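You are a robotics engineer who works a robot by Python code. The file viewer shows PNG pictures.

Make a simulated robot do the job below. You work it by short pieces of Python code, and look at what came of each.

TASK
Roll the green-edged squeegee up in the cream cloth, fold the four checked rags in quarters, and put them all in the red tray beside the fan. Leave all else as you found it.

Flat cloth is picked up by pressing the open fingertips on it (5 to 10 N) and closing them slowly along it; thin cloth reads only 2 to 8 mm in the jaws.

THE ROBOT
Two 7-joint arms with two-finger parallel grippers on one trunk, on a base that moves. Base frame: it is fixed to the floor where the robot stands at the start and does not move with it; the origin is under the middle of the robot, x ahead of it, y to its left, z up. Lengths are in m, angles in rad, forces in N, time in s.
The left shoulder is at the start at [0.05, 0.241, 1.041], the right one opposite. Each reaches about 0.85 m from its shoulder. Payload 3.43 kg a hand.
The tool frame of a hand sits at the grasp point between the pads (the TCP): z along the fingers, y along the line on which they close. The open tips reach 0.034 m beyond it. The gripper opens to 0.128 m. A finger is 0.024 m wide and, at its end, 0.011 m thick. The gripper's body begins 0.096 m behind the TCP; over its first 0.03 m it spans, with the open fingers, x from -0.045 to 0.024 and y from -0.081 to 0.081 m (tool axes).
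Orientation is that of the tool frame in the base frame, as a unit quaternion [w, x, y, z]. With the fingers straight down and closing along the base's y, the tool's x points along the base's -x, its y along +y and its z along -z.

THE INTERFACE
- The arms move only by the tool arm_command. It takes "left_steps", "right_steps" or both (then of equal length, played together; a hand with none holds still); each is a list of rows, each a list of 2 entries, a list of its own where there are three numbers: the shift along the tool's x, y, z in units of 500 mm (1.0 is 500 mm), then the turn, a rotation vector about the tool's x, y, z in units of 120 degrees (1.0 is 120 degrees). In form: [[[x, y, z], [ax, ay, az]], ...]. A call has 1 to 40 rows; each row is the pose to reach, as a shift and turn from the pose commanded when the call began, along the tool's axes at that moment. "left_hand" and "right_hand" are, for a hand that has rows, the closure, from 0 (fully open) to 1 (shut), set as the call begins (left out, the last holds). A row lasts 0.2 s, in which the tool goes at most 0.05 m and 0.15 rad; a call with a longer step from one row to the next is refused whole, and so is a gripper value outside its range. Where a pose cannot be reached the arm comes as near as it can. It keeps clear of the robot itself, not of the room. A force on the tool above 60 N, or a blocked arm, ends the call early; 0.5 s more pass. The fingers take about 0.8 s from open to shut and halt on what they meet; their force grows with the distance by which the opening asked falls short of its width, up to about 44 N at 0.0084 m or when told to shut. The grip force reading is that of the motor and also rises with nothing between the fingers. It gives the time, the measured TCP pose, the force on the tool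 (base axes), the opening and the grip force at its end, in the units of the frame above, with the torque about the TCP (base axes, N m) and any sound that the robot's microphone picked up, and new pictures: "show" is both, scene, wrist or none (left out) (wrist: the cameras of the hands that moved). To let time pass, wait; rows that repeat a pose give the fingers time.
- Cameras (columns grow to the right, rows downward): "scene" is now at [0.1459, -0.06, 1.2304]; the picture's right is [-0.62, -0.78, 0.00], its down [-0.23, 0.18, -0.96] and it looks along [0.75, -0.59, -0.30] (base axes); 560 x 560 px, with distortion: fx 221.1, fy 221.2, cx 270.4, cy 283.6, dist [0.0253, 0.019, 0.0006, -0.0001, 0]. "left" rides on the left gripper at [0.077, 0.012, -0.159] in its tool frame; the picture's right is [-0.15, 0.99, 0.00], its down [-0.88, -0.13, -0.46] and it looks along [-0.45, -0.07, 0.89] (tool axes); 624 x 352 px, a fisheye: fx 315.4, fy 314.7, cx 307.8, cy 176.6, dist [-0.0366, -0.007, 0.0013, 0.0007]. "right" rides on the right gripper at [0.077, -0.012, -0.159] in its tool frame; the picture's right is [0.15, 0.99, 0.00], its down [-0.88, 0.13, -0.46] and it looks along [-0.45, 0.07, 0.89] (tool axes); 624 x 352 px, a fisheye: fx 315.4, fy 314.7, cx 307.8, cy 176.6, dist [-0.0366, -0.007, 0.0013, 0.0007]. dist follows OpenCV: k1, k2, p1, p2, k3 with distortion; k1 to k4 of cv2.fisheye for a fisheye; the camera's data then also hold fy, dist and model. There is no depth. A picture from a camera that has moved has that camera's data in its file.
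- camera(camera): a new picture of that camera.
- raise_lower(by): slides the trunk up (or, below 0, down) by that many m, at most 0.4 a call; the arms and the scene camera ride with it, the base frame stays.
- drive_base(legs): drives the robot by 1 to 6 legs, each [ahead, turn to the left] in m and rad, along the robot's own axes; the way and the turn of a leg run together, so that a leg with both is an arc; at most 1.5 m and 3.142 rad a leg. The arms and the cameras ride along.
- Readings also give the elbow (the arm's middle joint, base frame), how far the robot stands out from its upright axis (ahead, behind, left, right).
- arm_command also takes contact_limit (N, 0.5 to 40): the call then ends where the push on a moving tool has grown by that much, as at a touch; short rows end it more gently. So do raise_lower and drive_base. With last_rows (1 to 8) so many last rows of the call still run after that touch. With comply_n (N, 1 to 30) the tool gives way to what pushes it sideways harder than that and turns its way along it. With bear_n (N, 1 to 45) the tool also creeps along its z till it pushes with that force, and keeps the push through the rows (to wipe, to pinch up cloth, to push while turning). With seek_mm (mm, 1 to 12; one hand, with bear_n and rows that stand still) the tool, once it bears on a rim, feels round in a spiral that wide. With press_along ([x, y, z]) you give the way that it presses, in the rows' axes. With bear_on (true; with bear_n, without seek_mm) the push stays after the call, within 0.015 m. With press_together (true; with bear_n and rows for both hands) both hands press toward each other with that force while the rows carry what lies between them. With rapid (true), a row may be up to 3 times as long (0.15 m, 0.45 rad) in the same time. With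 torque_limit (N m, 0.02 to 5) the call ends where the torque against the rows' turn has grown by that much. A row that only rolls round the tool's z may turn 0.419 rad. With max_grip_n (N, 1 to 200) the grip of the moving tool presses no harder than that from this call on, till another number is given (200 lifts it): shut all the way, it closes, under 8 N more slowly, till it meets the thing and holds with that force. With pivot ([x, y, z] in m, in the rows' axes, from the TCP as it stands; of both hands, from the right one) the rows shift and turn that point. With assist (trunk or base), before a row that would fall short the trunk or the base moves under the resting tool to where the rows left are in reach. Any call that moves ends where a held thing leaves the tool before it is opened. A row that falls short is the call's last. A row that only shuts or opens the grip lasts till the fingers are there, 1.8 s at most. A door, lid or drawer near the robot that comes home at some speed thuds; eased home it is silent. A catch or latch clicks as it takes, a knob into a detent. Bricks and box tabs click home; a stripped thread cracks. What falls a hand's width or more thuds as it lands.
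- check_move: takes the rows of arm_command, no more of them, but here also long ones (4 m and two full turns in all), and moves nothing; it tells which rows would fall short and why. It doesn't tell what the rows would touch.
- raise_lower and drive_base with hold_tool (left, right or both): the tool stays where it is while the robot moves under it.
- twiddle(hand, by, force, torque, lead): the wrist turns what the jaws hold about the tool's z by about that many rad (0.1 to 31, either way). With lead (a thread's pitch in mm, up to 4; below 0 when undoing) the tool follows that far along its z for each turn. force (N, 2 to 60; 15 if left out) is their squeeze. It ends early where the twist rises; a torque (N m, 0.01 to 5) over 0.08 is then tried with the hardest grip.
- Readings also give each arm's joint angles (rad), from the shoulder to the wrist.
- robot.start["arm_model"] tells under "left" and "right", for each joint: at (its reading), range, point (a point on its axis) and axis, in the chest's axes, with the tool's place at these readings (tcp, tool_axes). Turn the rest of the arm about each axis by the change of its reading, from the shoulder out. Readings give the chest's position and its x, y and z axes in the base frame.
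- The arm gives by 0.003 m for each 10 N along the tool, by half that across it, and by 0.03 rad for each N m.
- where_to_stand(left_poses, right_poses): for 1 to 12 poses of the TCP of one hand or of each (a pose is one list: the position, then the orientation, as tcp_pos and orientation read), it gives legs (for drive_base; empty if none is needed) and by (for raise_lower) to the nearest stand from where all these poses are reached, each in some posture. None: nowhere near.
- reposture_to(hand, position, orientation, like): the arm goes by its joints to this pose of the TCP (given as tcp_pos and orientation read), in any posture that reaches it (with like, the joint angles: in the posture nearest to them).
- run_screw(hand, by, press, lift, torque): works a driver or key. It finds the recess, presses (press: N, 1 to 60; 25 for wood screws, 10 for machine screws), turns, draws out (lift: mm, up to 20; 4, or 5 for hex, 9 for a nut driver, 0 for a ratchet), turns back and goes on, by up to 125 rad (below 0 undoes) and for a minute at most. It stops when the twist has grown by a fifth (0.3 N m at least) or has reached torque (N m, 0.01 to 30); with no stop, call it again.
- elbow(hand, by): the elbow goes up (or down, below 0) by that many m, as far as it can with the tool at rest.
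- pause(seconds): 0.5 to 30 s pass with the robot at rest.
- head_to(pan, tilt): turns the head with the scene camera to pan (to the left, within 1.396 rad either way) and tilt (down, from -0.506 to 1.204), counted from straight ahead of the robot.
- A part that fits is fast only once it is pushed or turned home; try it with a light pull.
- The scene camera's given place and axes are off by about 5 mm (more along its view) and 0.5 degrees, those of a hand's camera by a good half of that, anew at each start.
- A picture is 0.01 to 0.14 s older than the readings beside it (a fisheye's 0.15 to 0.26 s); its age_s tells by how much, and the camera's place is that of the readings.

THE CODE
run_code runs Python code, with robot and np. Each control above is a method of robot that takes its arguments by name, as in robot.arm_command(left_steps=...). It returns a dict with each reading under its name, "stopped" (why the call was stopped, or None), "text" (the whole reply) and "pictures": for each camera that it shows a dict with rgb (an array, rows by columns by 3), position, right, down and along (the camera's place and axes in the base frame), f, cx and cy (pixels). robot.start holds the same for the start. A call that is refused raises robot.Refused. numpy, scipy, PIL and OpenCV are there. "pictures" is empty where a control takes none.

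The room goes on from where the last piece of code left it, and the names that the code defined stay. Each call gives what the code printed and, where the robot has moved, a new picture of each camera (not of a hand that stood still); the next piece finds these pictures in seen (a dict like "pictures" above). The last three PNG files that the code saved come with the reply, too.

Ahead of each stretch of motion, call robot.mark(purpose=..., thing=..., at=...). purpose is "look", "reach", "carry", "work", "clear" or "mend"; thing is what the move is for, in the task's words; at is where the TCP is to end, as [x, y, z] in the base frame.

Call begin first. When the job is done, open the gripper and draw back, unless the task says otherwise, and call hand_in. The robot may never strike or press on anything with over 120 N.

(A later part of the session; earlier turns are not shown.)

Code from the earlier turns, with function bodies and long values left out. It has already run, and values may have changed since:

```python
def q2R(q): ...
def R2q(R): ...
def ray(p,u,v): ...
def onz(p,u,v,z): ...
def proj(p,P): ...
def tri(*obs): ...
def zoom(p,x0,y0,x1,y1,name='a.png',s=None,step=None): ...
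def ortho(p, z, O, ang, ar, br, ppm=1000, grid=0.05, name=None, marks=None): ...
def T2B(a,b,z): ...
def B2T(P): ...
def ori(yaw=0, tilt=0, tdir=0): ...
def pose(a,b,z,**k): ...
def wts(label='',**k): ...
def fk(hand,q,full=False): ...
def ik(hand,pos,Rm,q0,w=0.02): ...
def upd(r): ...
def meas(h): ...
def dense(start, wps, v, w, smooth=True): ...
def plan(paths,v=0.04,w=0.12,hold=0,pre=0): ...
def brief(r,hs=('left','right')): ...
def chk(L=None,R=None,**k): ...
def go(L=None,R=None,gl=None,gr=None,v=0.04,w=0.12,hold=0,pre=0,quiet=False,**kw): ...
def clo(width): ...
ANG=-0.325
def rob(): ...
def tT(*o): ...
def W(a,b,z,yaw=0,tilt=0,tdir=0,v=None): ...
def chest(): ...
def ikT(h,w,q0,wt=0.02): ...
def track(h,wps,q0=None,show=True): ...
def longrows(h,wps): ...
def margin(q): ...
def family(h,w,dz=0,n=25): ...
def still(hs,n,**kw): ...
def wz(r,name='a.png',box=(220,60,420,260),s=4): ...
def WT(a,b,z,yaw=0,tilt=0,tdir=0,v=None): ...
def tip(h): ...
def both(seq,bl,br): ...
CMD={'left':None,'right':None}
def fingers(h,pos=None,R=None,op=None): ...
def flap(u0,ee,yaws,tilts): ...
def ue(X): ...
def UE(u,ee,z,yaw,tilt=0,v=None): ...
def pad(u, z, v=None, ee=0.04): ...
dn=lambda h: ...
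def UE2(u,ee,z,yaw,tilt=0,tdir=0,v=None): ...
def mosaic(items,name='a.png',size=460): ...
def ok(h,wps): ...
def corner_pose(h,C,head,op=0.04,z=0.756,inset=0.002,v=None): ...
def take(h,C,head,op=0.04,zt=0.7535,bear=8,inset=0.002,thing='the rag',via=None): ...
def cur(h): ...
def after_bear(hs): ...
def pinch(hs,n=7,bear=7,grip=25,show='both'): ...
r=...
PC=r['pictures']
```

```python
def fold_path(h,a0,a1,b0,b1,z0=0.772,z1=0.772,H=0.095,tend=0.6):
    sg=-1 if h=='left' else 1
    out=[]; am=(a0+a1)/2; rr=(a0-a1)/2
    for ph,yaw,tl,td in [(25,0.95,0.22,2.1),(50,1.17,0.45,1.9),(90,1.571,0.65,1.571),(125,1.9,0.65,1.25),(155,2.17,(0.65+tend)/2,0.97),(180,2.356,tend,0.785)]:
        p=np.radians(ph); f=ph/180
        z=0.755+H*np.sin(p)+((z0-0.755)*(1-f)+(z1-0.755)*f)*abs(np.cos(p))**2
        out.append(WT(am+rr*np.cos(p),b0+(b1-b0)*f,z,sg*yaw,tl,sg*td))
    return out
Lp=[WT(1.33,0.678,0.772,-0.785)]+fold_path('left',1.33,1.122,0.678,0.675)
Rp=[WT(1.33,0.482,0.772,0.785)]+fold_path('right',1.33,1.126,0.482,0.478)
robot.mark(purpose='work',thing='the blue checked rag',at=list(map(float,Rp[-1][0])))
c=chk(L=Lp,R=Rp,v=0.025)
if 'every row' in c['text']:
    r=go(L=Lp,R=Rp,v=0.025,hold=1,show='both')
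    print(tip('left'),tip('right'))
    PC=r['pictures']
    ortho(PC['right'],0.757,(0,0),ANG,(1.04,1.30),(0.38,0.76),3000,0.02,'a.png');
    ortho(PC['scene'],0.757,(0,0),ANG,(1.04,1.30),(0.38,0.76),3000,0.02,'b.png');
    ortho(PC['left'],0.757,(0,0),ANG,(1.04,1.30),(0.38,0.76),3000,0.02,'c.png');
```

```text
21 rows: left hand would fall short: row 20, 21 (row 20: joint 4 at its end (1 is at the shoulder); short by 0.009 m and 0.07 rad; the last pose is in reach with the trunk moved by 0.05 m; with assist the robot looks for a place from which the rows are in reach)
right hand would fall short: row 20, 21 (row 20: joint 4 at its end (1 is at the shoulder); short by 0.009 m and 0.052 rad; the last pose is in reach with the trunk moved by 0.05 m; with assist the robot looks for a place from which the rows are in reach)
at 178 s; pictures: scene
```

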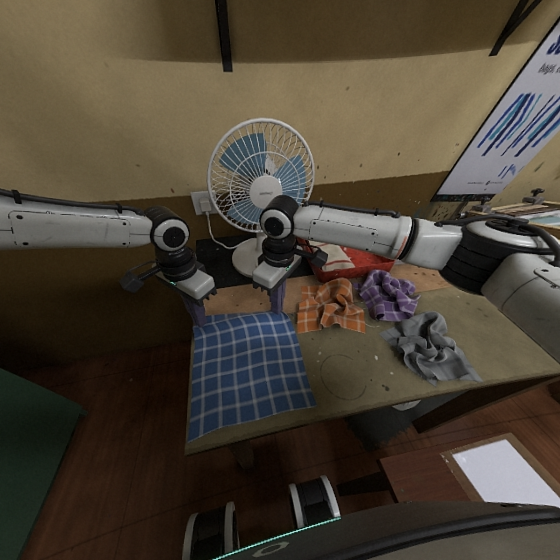

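```python
r=upd(robot.raise_lower(by=0.04)); CMD={'left':None,'right':None}; print(r['chest position'],r['stopped'],tip('left'),tip('right'))
Lp=[WT(1.33,0.678,0.772,-0.785)]+fold_path('left',1.33,1.122,0.678,0.675,tend=0.55)
Rp=[WT(1.33,0.482,0.772,0.785)]+fold_path('right',1.33,1.126,0.482,0.478,tend=0.55)
c=chk(L=Lp,R=Rp,v=0.025)
def views3(PC,z,ar,br,ppm=3000):
    for k,nm in(('right','a'),('scene','b'),('left','c')):
        if k in PC: ortho(PC[k],z,(0,0),ANG,ar,br,ppm,0.02,nm+'.png')
if 'every row' in c['text']:
    r=go(L=Lp,R=Rp,v=0.025,hold=1,show='both')
    print(tip('left'),tip('right'))
    PC=r['pictures']; views3(PC,0.757,(1.04,1.30),(0.38,0.76))
```

```text
[0.9234, 0.3078, 1.1445] None [1.2849 0.6781 0.8095] [1.2843 0.4807 0.8097]
22 rows: every row is in reach
t=183.8
  left T=[1.1089 0.6876 0.8008] F=[ 0.8 -2.5  0.9] open=0.0022 gf=25.6 q=[ 1.38  0.91 -2.04  2.44  0.5  -0.96 -0.48]
  right T=[1.1138 0.4655 0.8014] F=[1.4 1.  0.6] open=0.0018 gf=27.1 q=[ 0.79  1.04 -1.4   2.44  0.6  -1.08 -0.89]
  > left joints allow a turn about the tool's z of: [2.967, -5.061]
  > right joints allow a turn about the tool's z of: [5.061, -2.967]
  > stops so far: 1
[1.1215 0.6749 0.7719] [1.1265 0.4782 0.7725]
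at 184 s; pictures: scene, right, left, a.png, b.png, c.png
```

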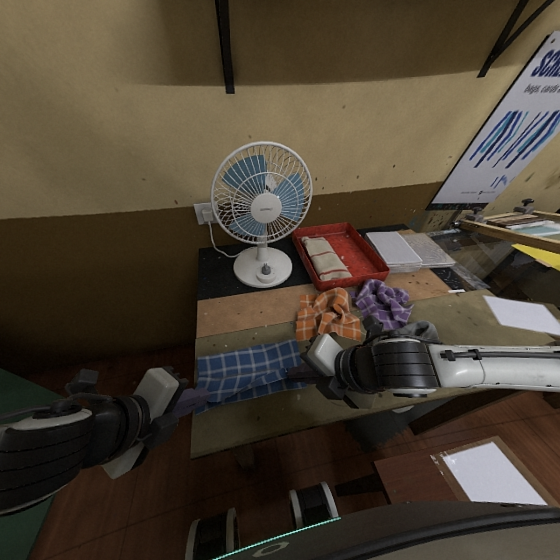

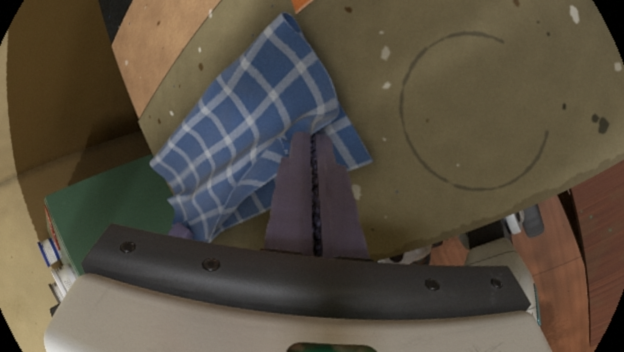

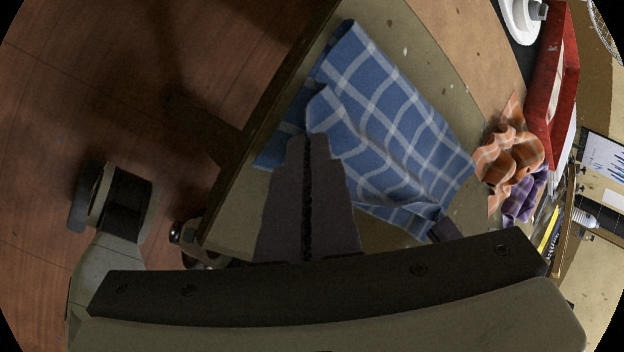

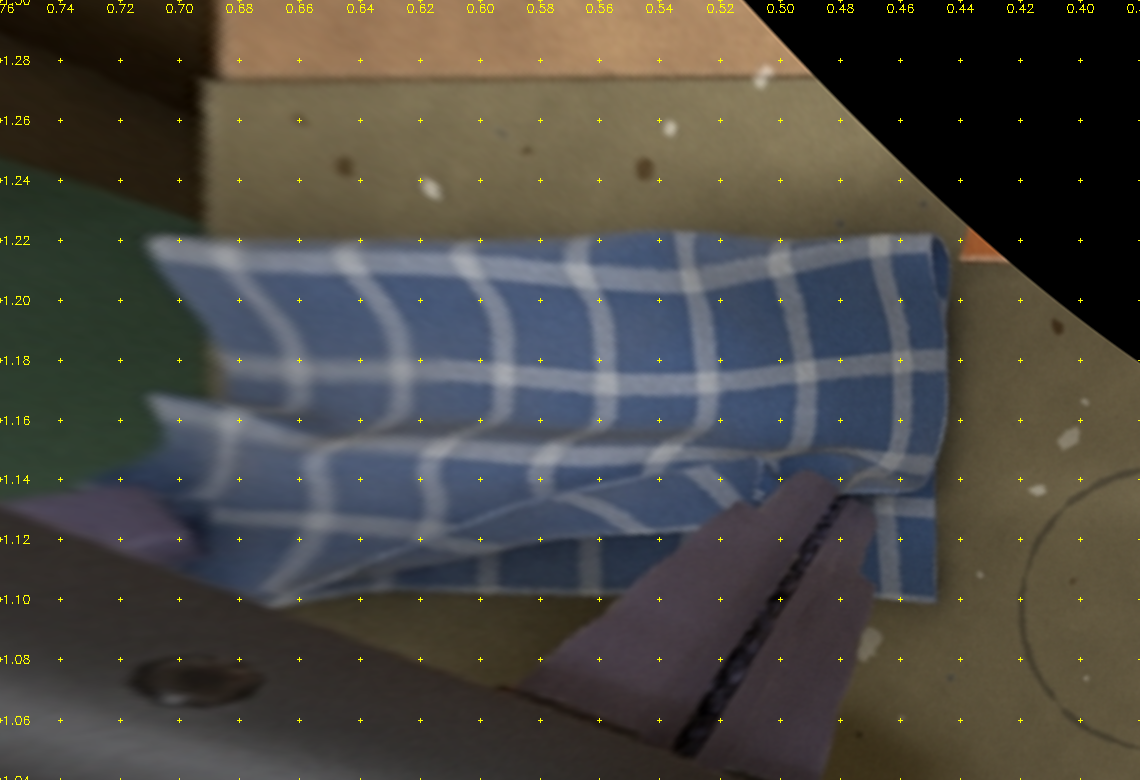

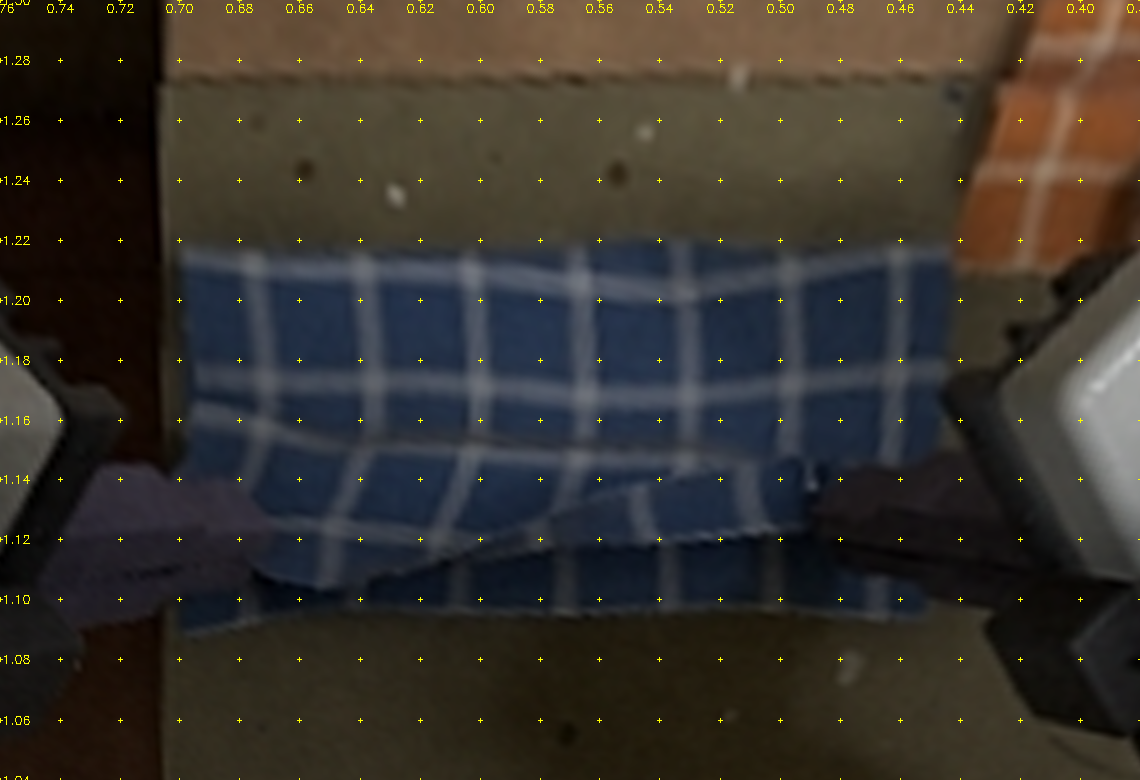

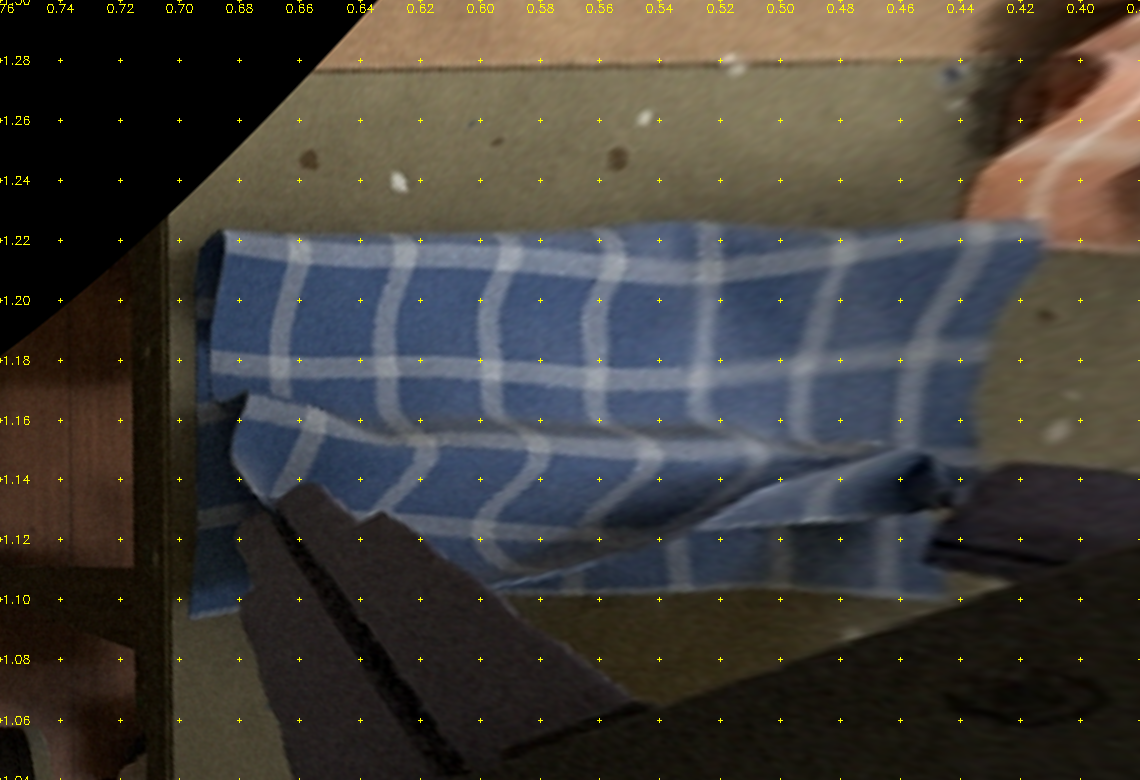

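```python
zoom(PC['right'],140,0,400,260,'a.png',s=4)
zoom(PC['left'],240,0,500,260,'b.png',s=4)
```

```text
at 184 s; pictures: a.png, b.png
```

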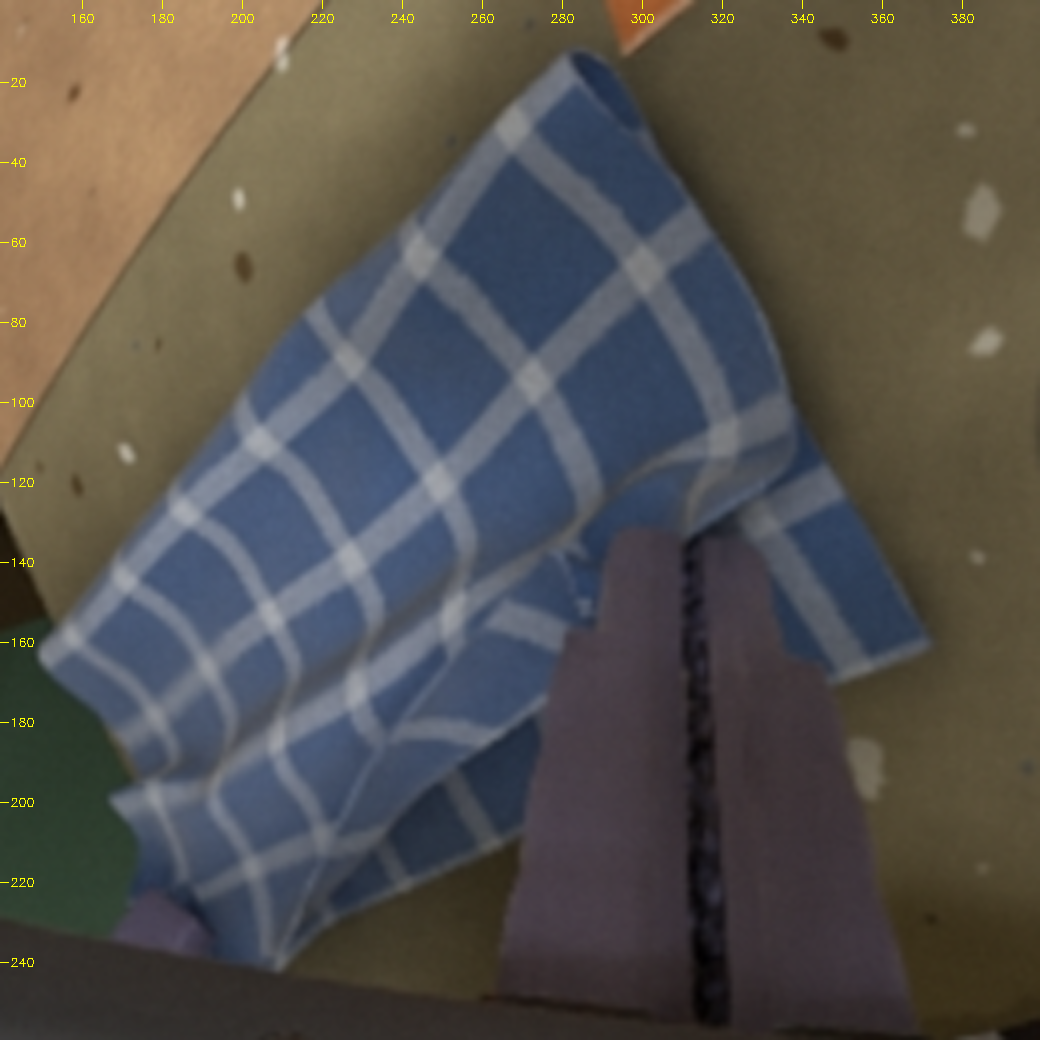

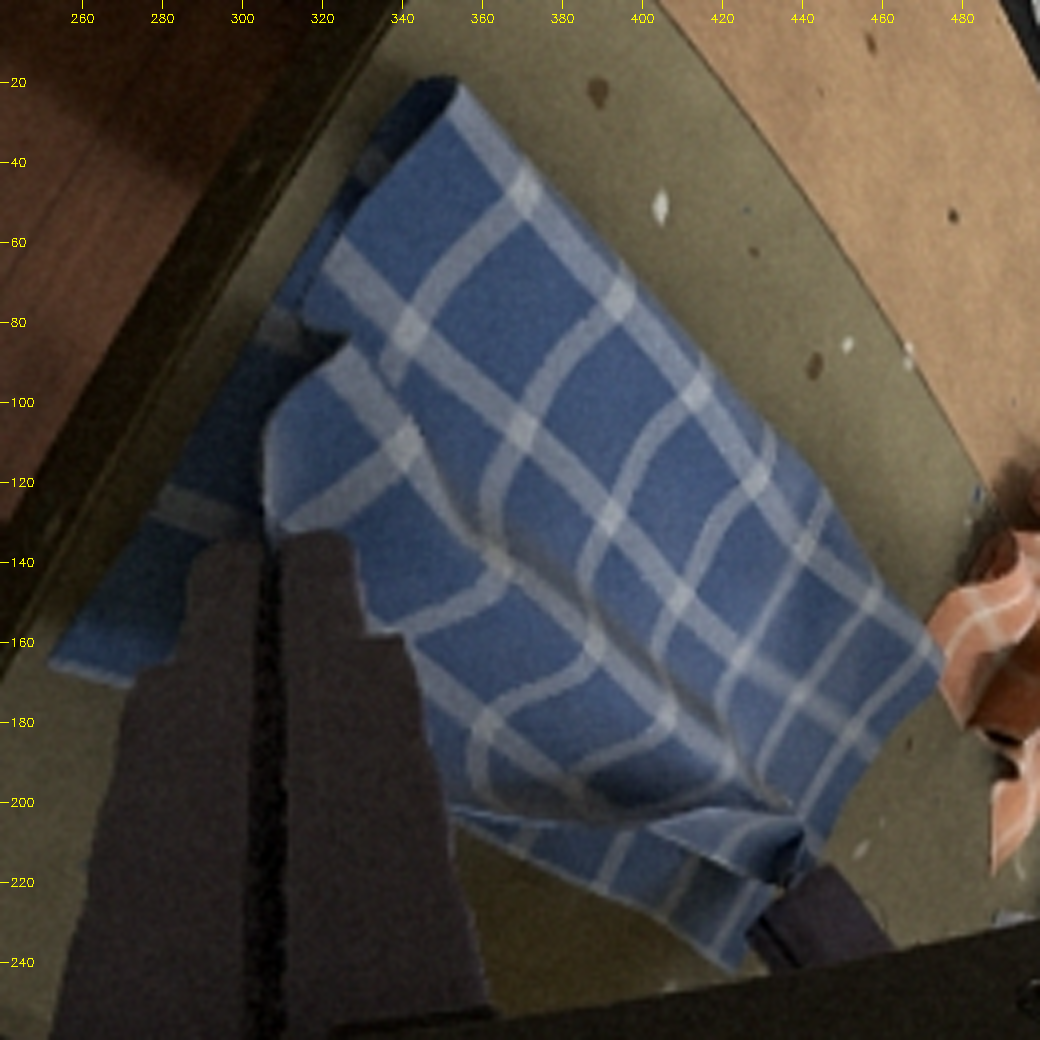

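```python
robot.mark(purpose='work',thing='the blue checked rag',at=list(map(float,T2B(1.108,0.462,0.80))))
r=go(L=[WT(1.119,0.677,0.769,-2.356,0.55,-0.785,0.005)],R=[WT(1.119,0.474,0.769,2.356,0.55,0.785,0.005)],quiet=True)
robot.mark(purpose='clear',thing='the blue checked rag',at=list(map(float,T2B(1.13,0.44,0.88))))
Lp=[WT(1.10,0.697,0.773,-2.356,0.45,-0.785,0.008),WT(1.095,0.715,0.80,-2.2,0.3,-0.785,0.02),WT(1.14,0.77,0.86,-1.571)]
Rp=[WT(1.10,0.454,0.773,2.356,0.45,0.785,0.008),WT(1.095,0.44,0.80,2.2,0.3,0.785,0.02),WT(1.14,0.47,0.86,1.4)]
c=chk(L=Lp,R=Rp)
if 'every row' in c['text']:
    r=go(L=Lp,R=Rp,gl=clo(0.016),gr=clo(0.016),max_grip_n=200,pre=2,hold=1,show='both')
    PC=r['pictures']; views3(PC,0.757,(1.04,1.30),(0.38,0.76))
```

```text
14 rows: every row is in reach
t=193.3
  left T=[1.1394 0.7706 0.8942] F=[-0.4  0.6  1.5] open=0.0163 gf=0.0 q=[ 1.76  0.87 -1.84  2.18  1.6  -1.4  -0.27]
  right T=[1.1396 0.4704 0.8943] F=[-0.7 -0.6 -3.8] open=0.0156 gf=0.0 q=[ 1.3   0.63 -1.32  2.11  1.42 -1.75  0.04]
  > left joints allow a turn about the tool's z of: [2.618, -3.142]
  > right joints allow a turn about the tool's z of: [2.967, -2.967]
  > stops so far: 1
at 193 s; pictures: scene, right, left, a.png, b.png, c.png
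```

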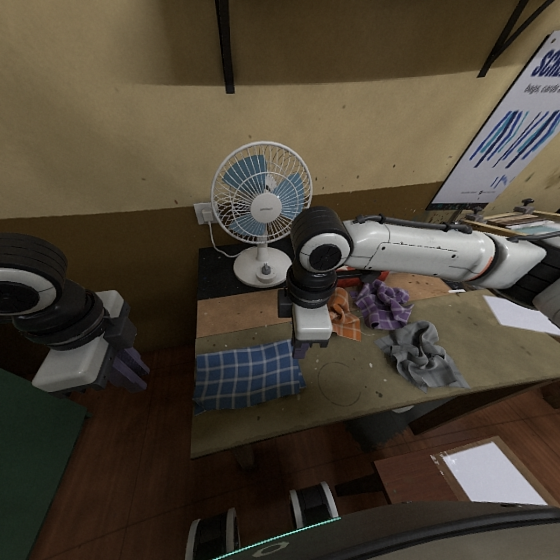

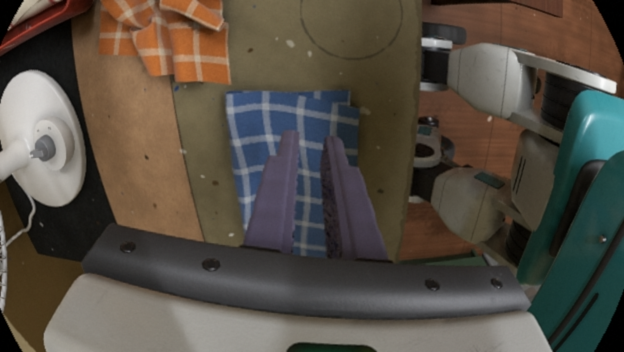

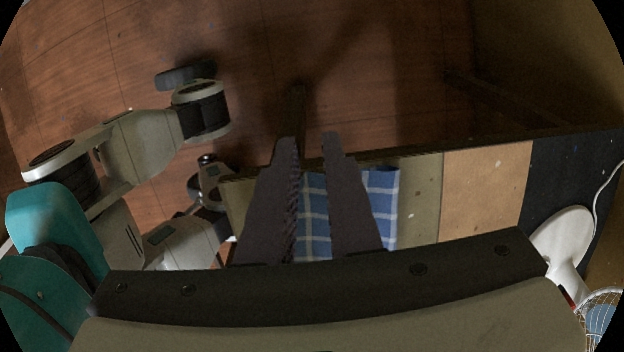

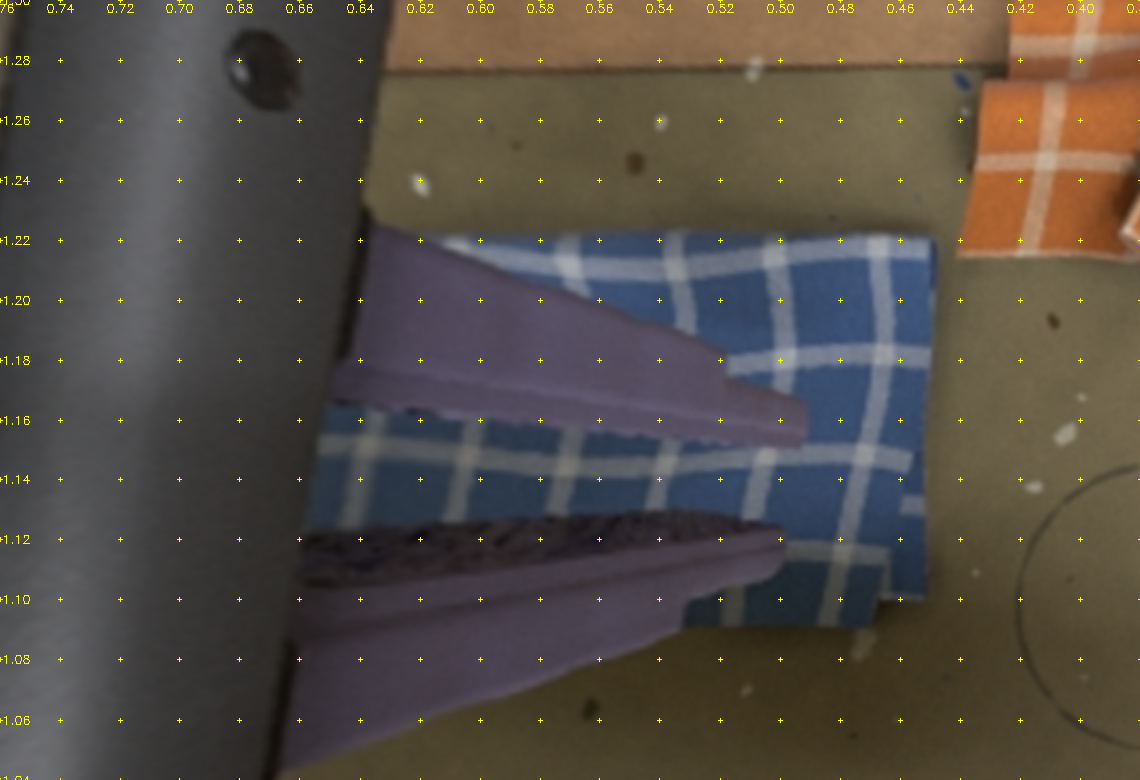

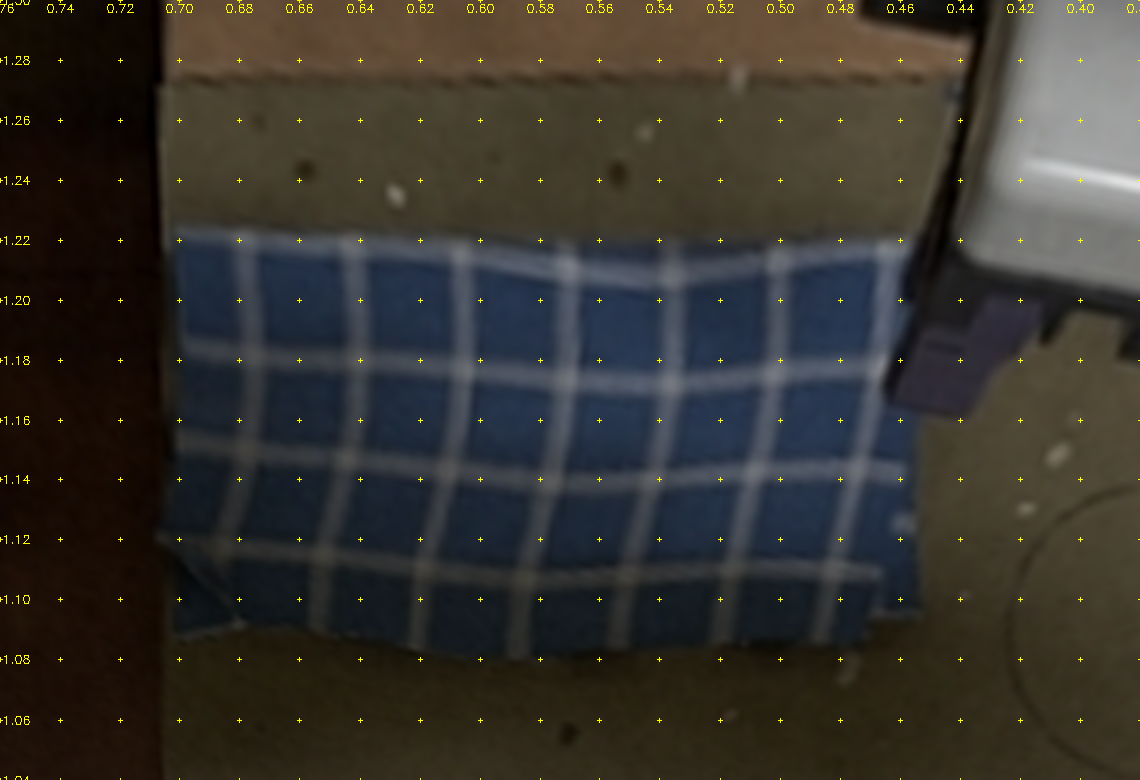

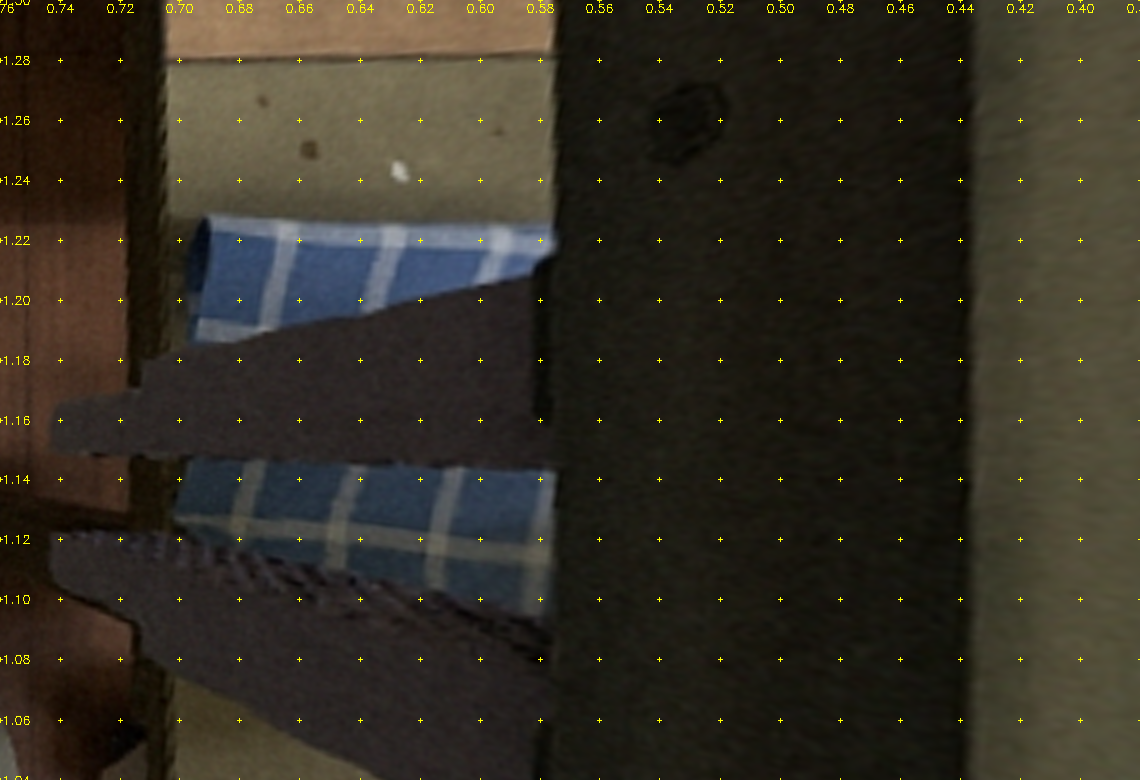

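```python
robot.mark(purpose='reach',thing='the blue checked rag',at=list(map(float,T2B(1.16,0.575,0.84))))
r=go(R=[WT(1.17,0.55,0.84,0.3),WT(1.175,0.575,0.82,0.0)],L=[WT(1.13,0.77,0.85,-1.571),WT(1.11,0.76,0.82,-1.571,0.3,-1.571)],gl=clo(0.08),gr=clo(0.05),hold=1,show='both')
PC={k:robot.camera(camera=k)['pictures'][k] for k in('left','right','scene')}
X=(1.105,0.69,0.757)
mosaic([(PC['left'],X,50),(PC['right'],X,40),(PC['scene'],X,20)],'b.png')
ortho(PC['right'],0.757,(0,0),ANG,(1.04,1.30),(0.38,0.76),3000,0.02,'a.png');
```

```text
t=196.4
  left T=[1.1095 0.7705 0.8528] F=[ 1.3 -0.1  2.2] open=0.0803 gf=0.1 q=[ 1.59  1.14 -1.85  2.28  1.54 -1.09 -0.45]
  right T=[1.1747 0.5748 0.854 ] F=[-0.9 -0.1  0. ] open=0.0497 gf=0.1 q=[ 1.25  0.27 -1.39  1.76  1.28 -1.72  1.44]
  > left joints allow a turn about the tool's z of: [2.443, -3.316]
  > right joints allow a turn about the tool's z of: [1.571, -4.363]
  > stops so far: 1
at 196 s; pictures: scene, right, left, b.png, a.png
```

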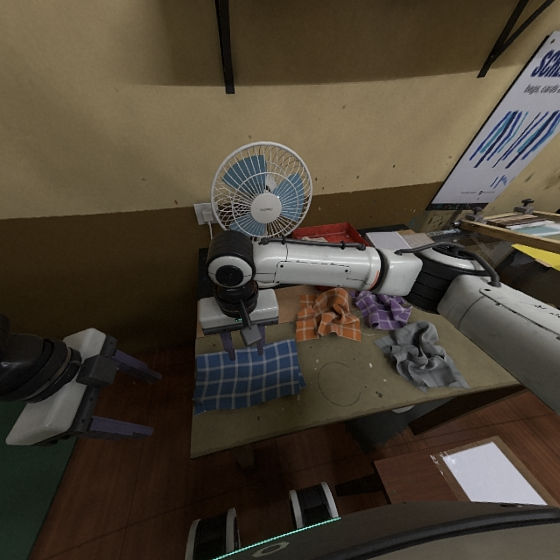

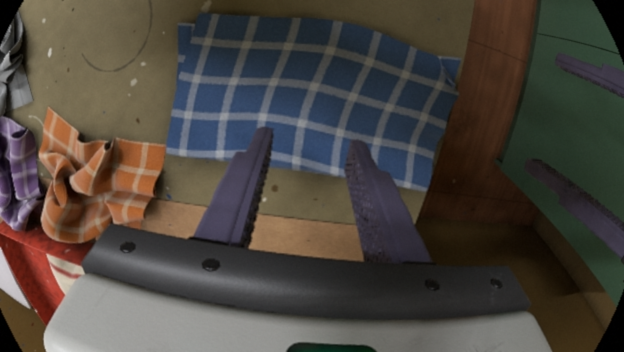

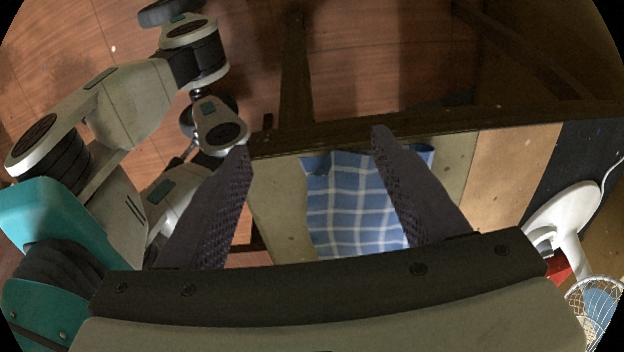

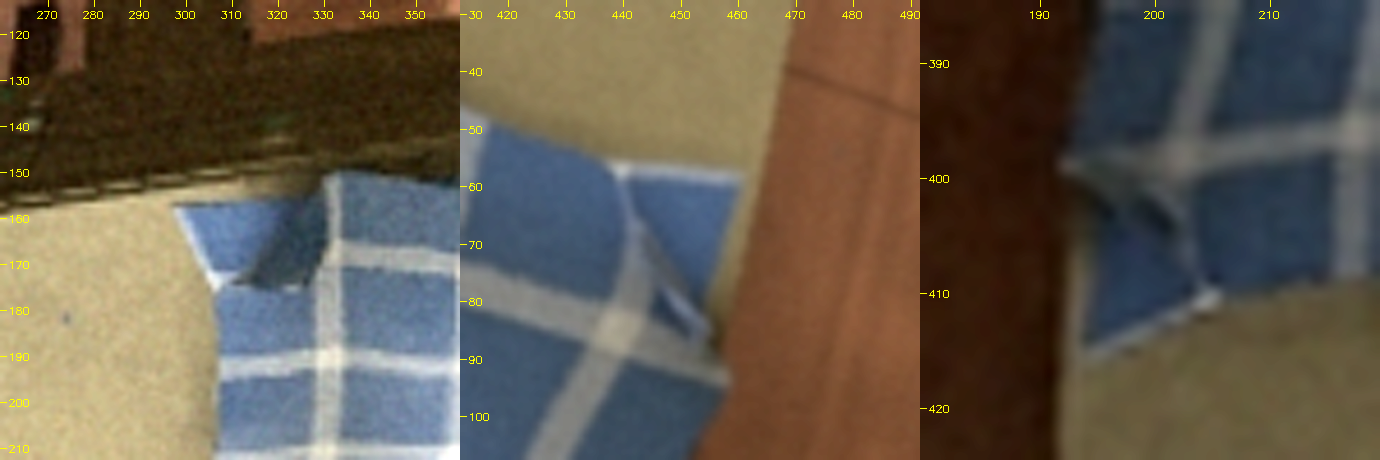

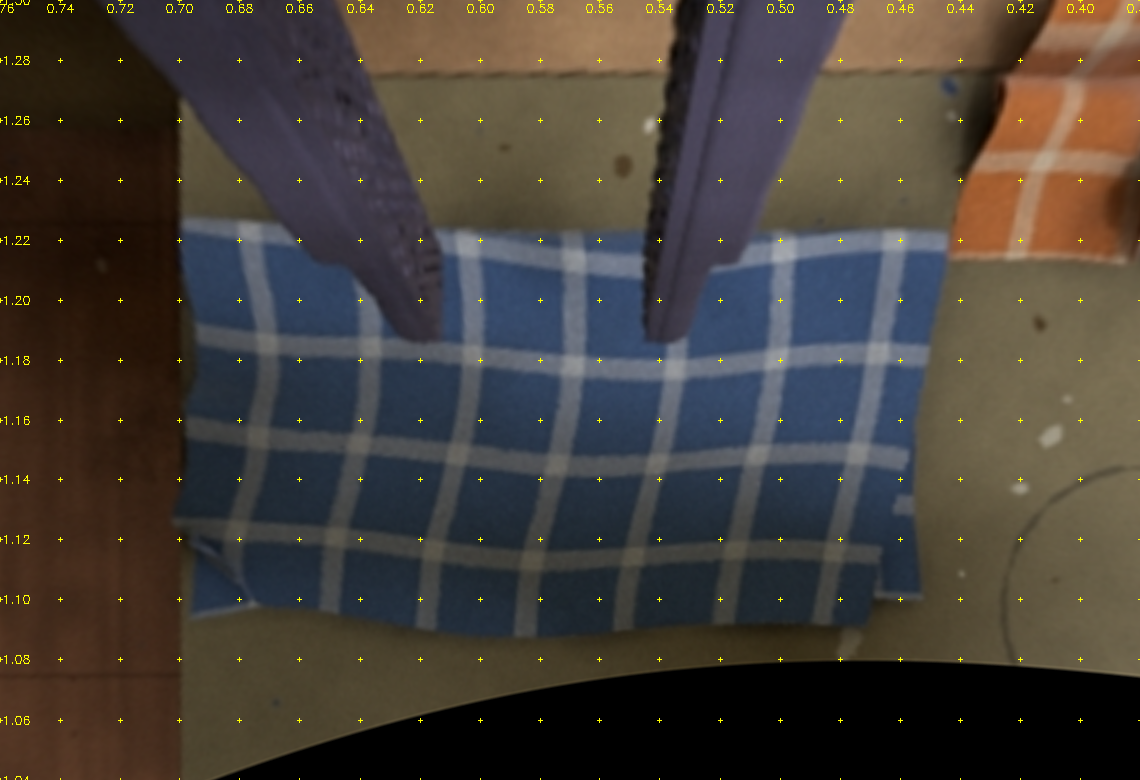

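```python
robot.mark(purpose='work',thing='the blue checked rag',at=list(map(float,T2B(1.1165,0.6825,0.793))))
Rp=[WT(1.15,0.645,0.785,0.7),WT(1.146,0.653,0.7605,0.7,v=0.015),WT(1.116,0.683,0.759,0.7,v=0.015),WT(1.118,0.675,0.785,0.6,v=0.02),WT(1.157,0.585,0.79,0.05),WT(1.157,0.575,0.77,0.0,v=0.02)]
Lp=[WT(1.13,0.86,0.85,-1.571,0.2,-1.571)]
r=go(L=Lp,gl=clo(0.04),quiet=True)
c=chk(R=Rp)
if 'every row' in c['text']:
    r=go(R=Rp,hold=1,show='both'); print(tip('right'))
    PC=r['pictures']; views3(PC,0.757,(1.04,1.30),(0.38,0.76))
```

```text
19 rows: every row is in reach
t=201.9
  right T=[1.1573 0.5745 0.8042] F=[ 0.3  1.1 -0.8] open=0.0497 gf=0.0 q=[ 1.15  0.28 -1.45  1.78  1.18 -1.65  1.46]
  > right joints allow a turn about the tool's z of: [1.745, -4.538]
  > stops so far: 1
[1.1573 0.5746 0.7702]
at 202 s; pictures: scene, right, left, a.png, b.png
```

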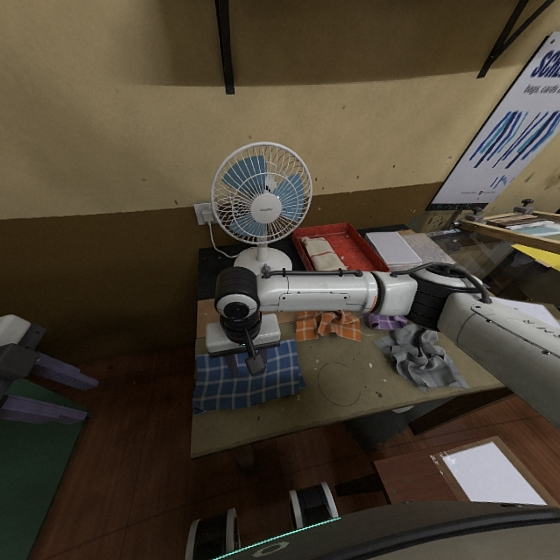

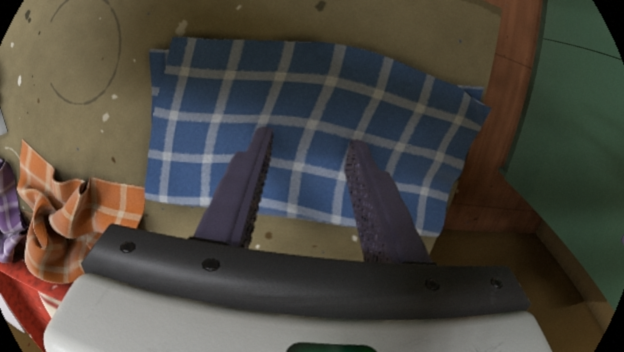

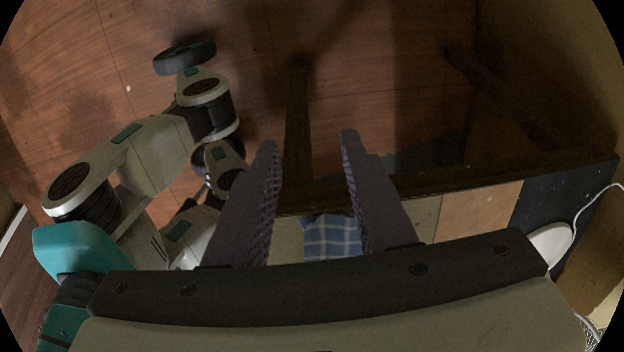

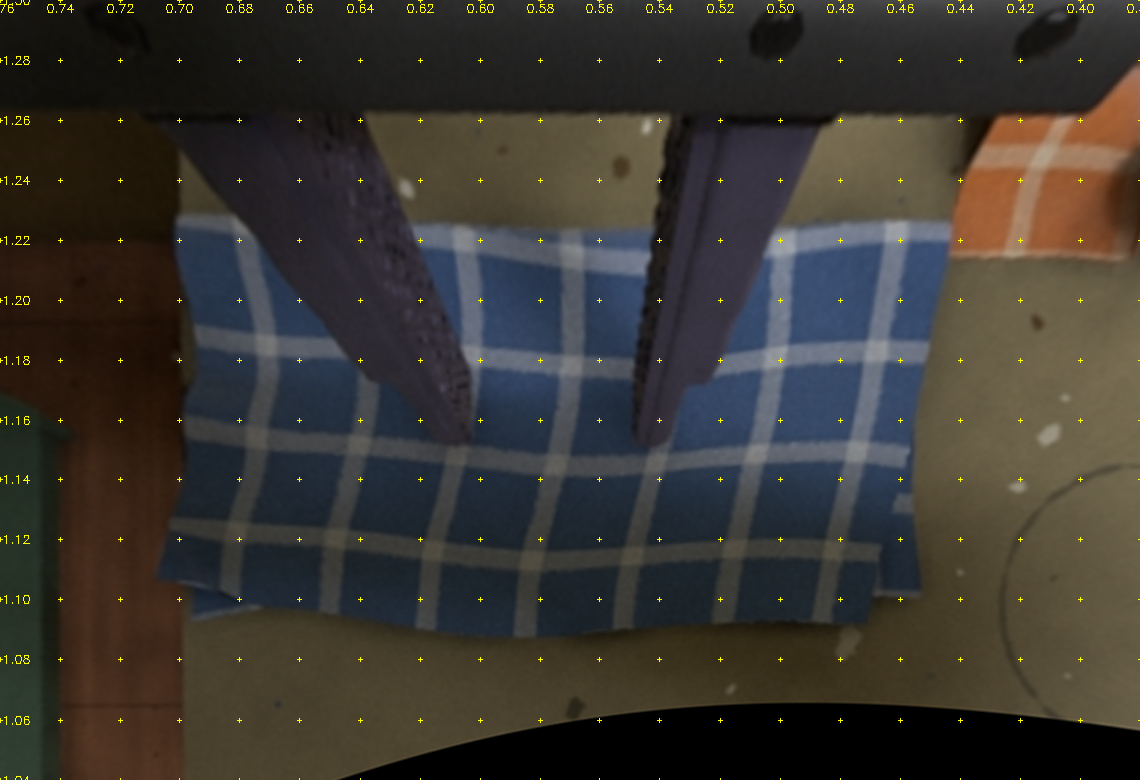

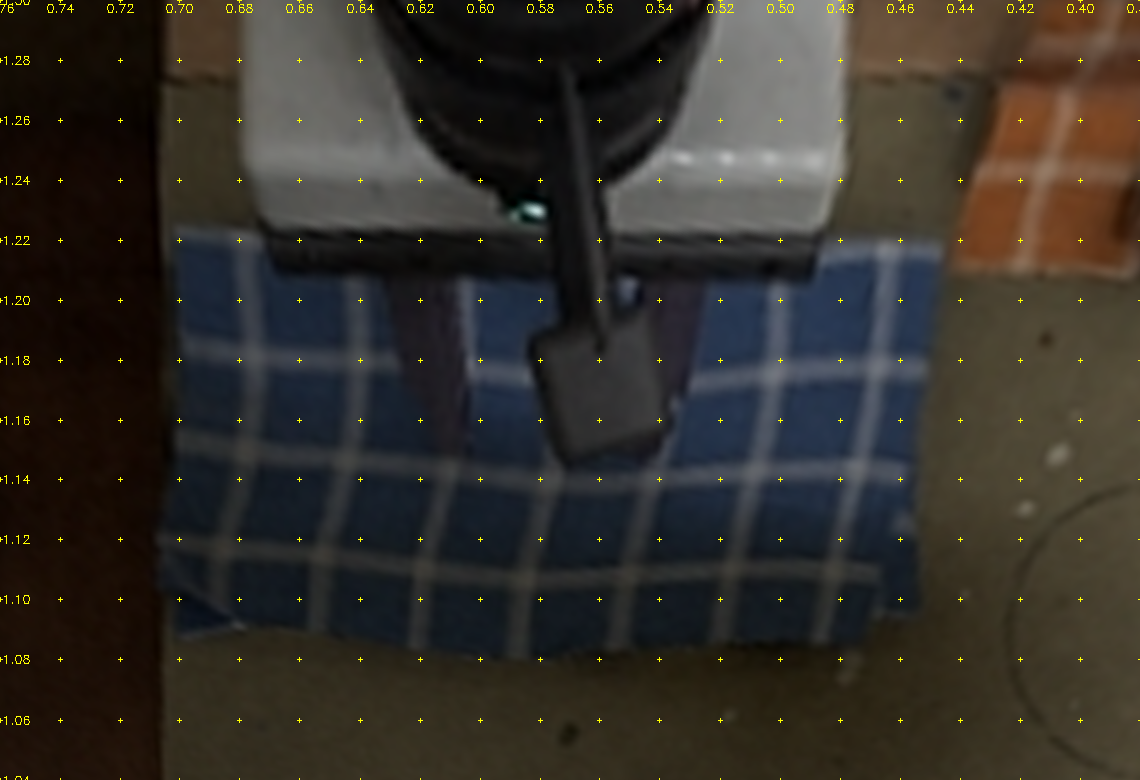

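```python
robot.mark(purpose='work',thing='the blue checked rag',at=list(map(float,T2B(1.158,0.575,0.789))))
r=go(R=[WT(1.158,0.575,0.7565,0.0,v=0.012)],quiet=True)
r=pinch(['right'],n=4,bear=9)
PD=r['pictures']
zoom(PD['right'],120,20,500,260,'a.png',s=3)
```

```text
t=203.7
  right T=[1.1584 0.5746 0.788 ] F=[-2.5  0.2  8.9] open=0.0497 gf=0.1 q=[ 1.13  0.28 -1.47  1.75  1.15 -1.62  1.44]
  > right joints allow a turn about the tool's z of: [1.745, -4.538]
  > stops so far: 1
t=207.6
  right T=[1.1588 0.5756 0.7882] F=[-1.4  0.6  9.3] open=0.0033 gf=27.5 q=[ 1.13  0.28 -1.47  1.75  1.15 -1.62  1.44]
  > right joints allow a turn about the tool's z of: [1.745, -4.538]
  > stops so far: 1
right tip [1.1589 0.5757 0.7542]
at 208 s; pictures: scene, right, a.png
```

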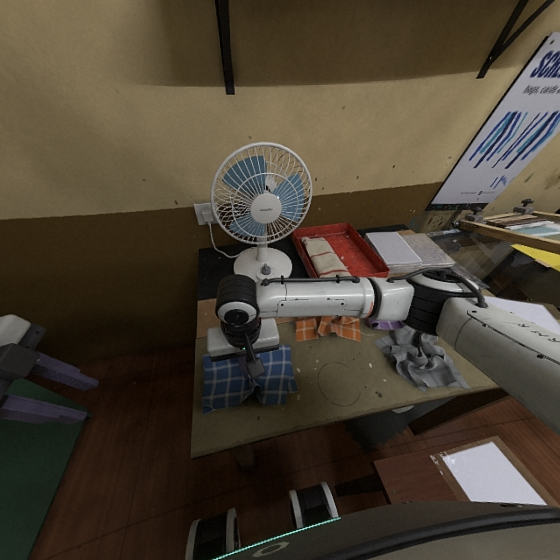

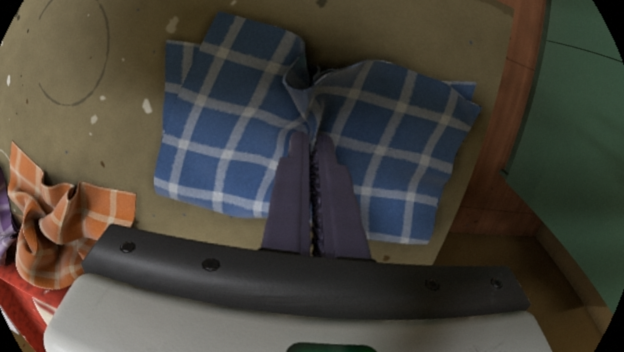

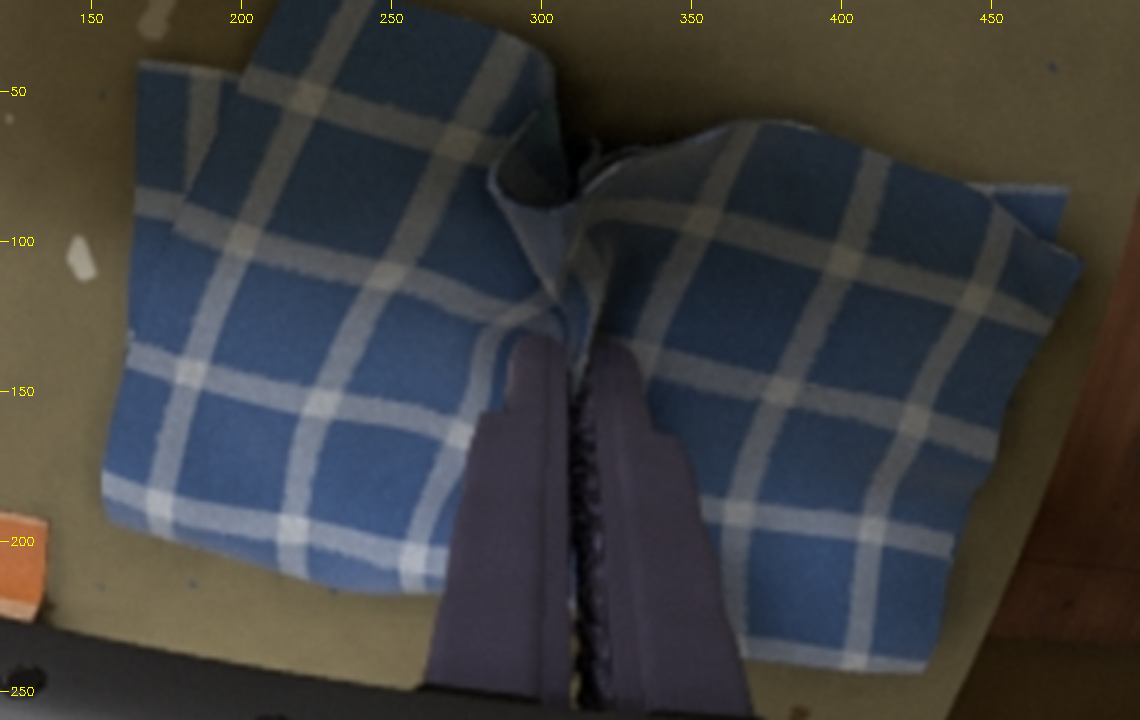

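```python
robot.mark(purpose='carry',thing='the blue checked rag',at=list(map(float,T2B(1.45,0.163,0.80))))
r=go(R=[WT(1.158,0.575,0.86,0.0,v=0.025),WT(1.17,0.53,0.915,0.5)],hold=1,show='both')
PD={k:robot.camera(camera=k)['pictures'][k] for k in('left','right','scene')}
X=(1.17,0.53,0.87)
mosaic([(PD['right'],X,100),(PD['scene'],X,60),(PD['left'],X,100)],'a.png')
```

```text
t=210.3
  right T=[1.1694 0.529  0.9474] F=[-1.3  1.3 -1.9] open=0.0033 gf=27.2 q=[ 1.52  0.42 -1.39  1.88  1.58 -1.74  0.97]
  > right joints allow a turn about the tool's z of: [1.92, -3.84]
  > stops so far: 1
at 211 s; pictures: scene, right, a.png
```

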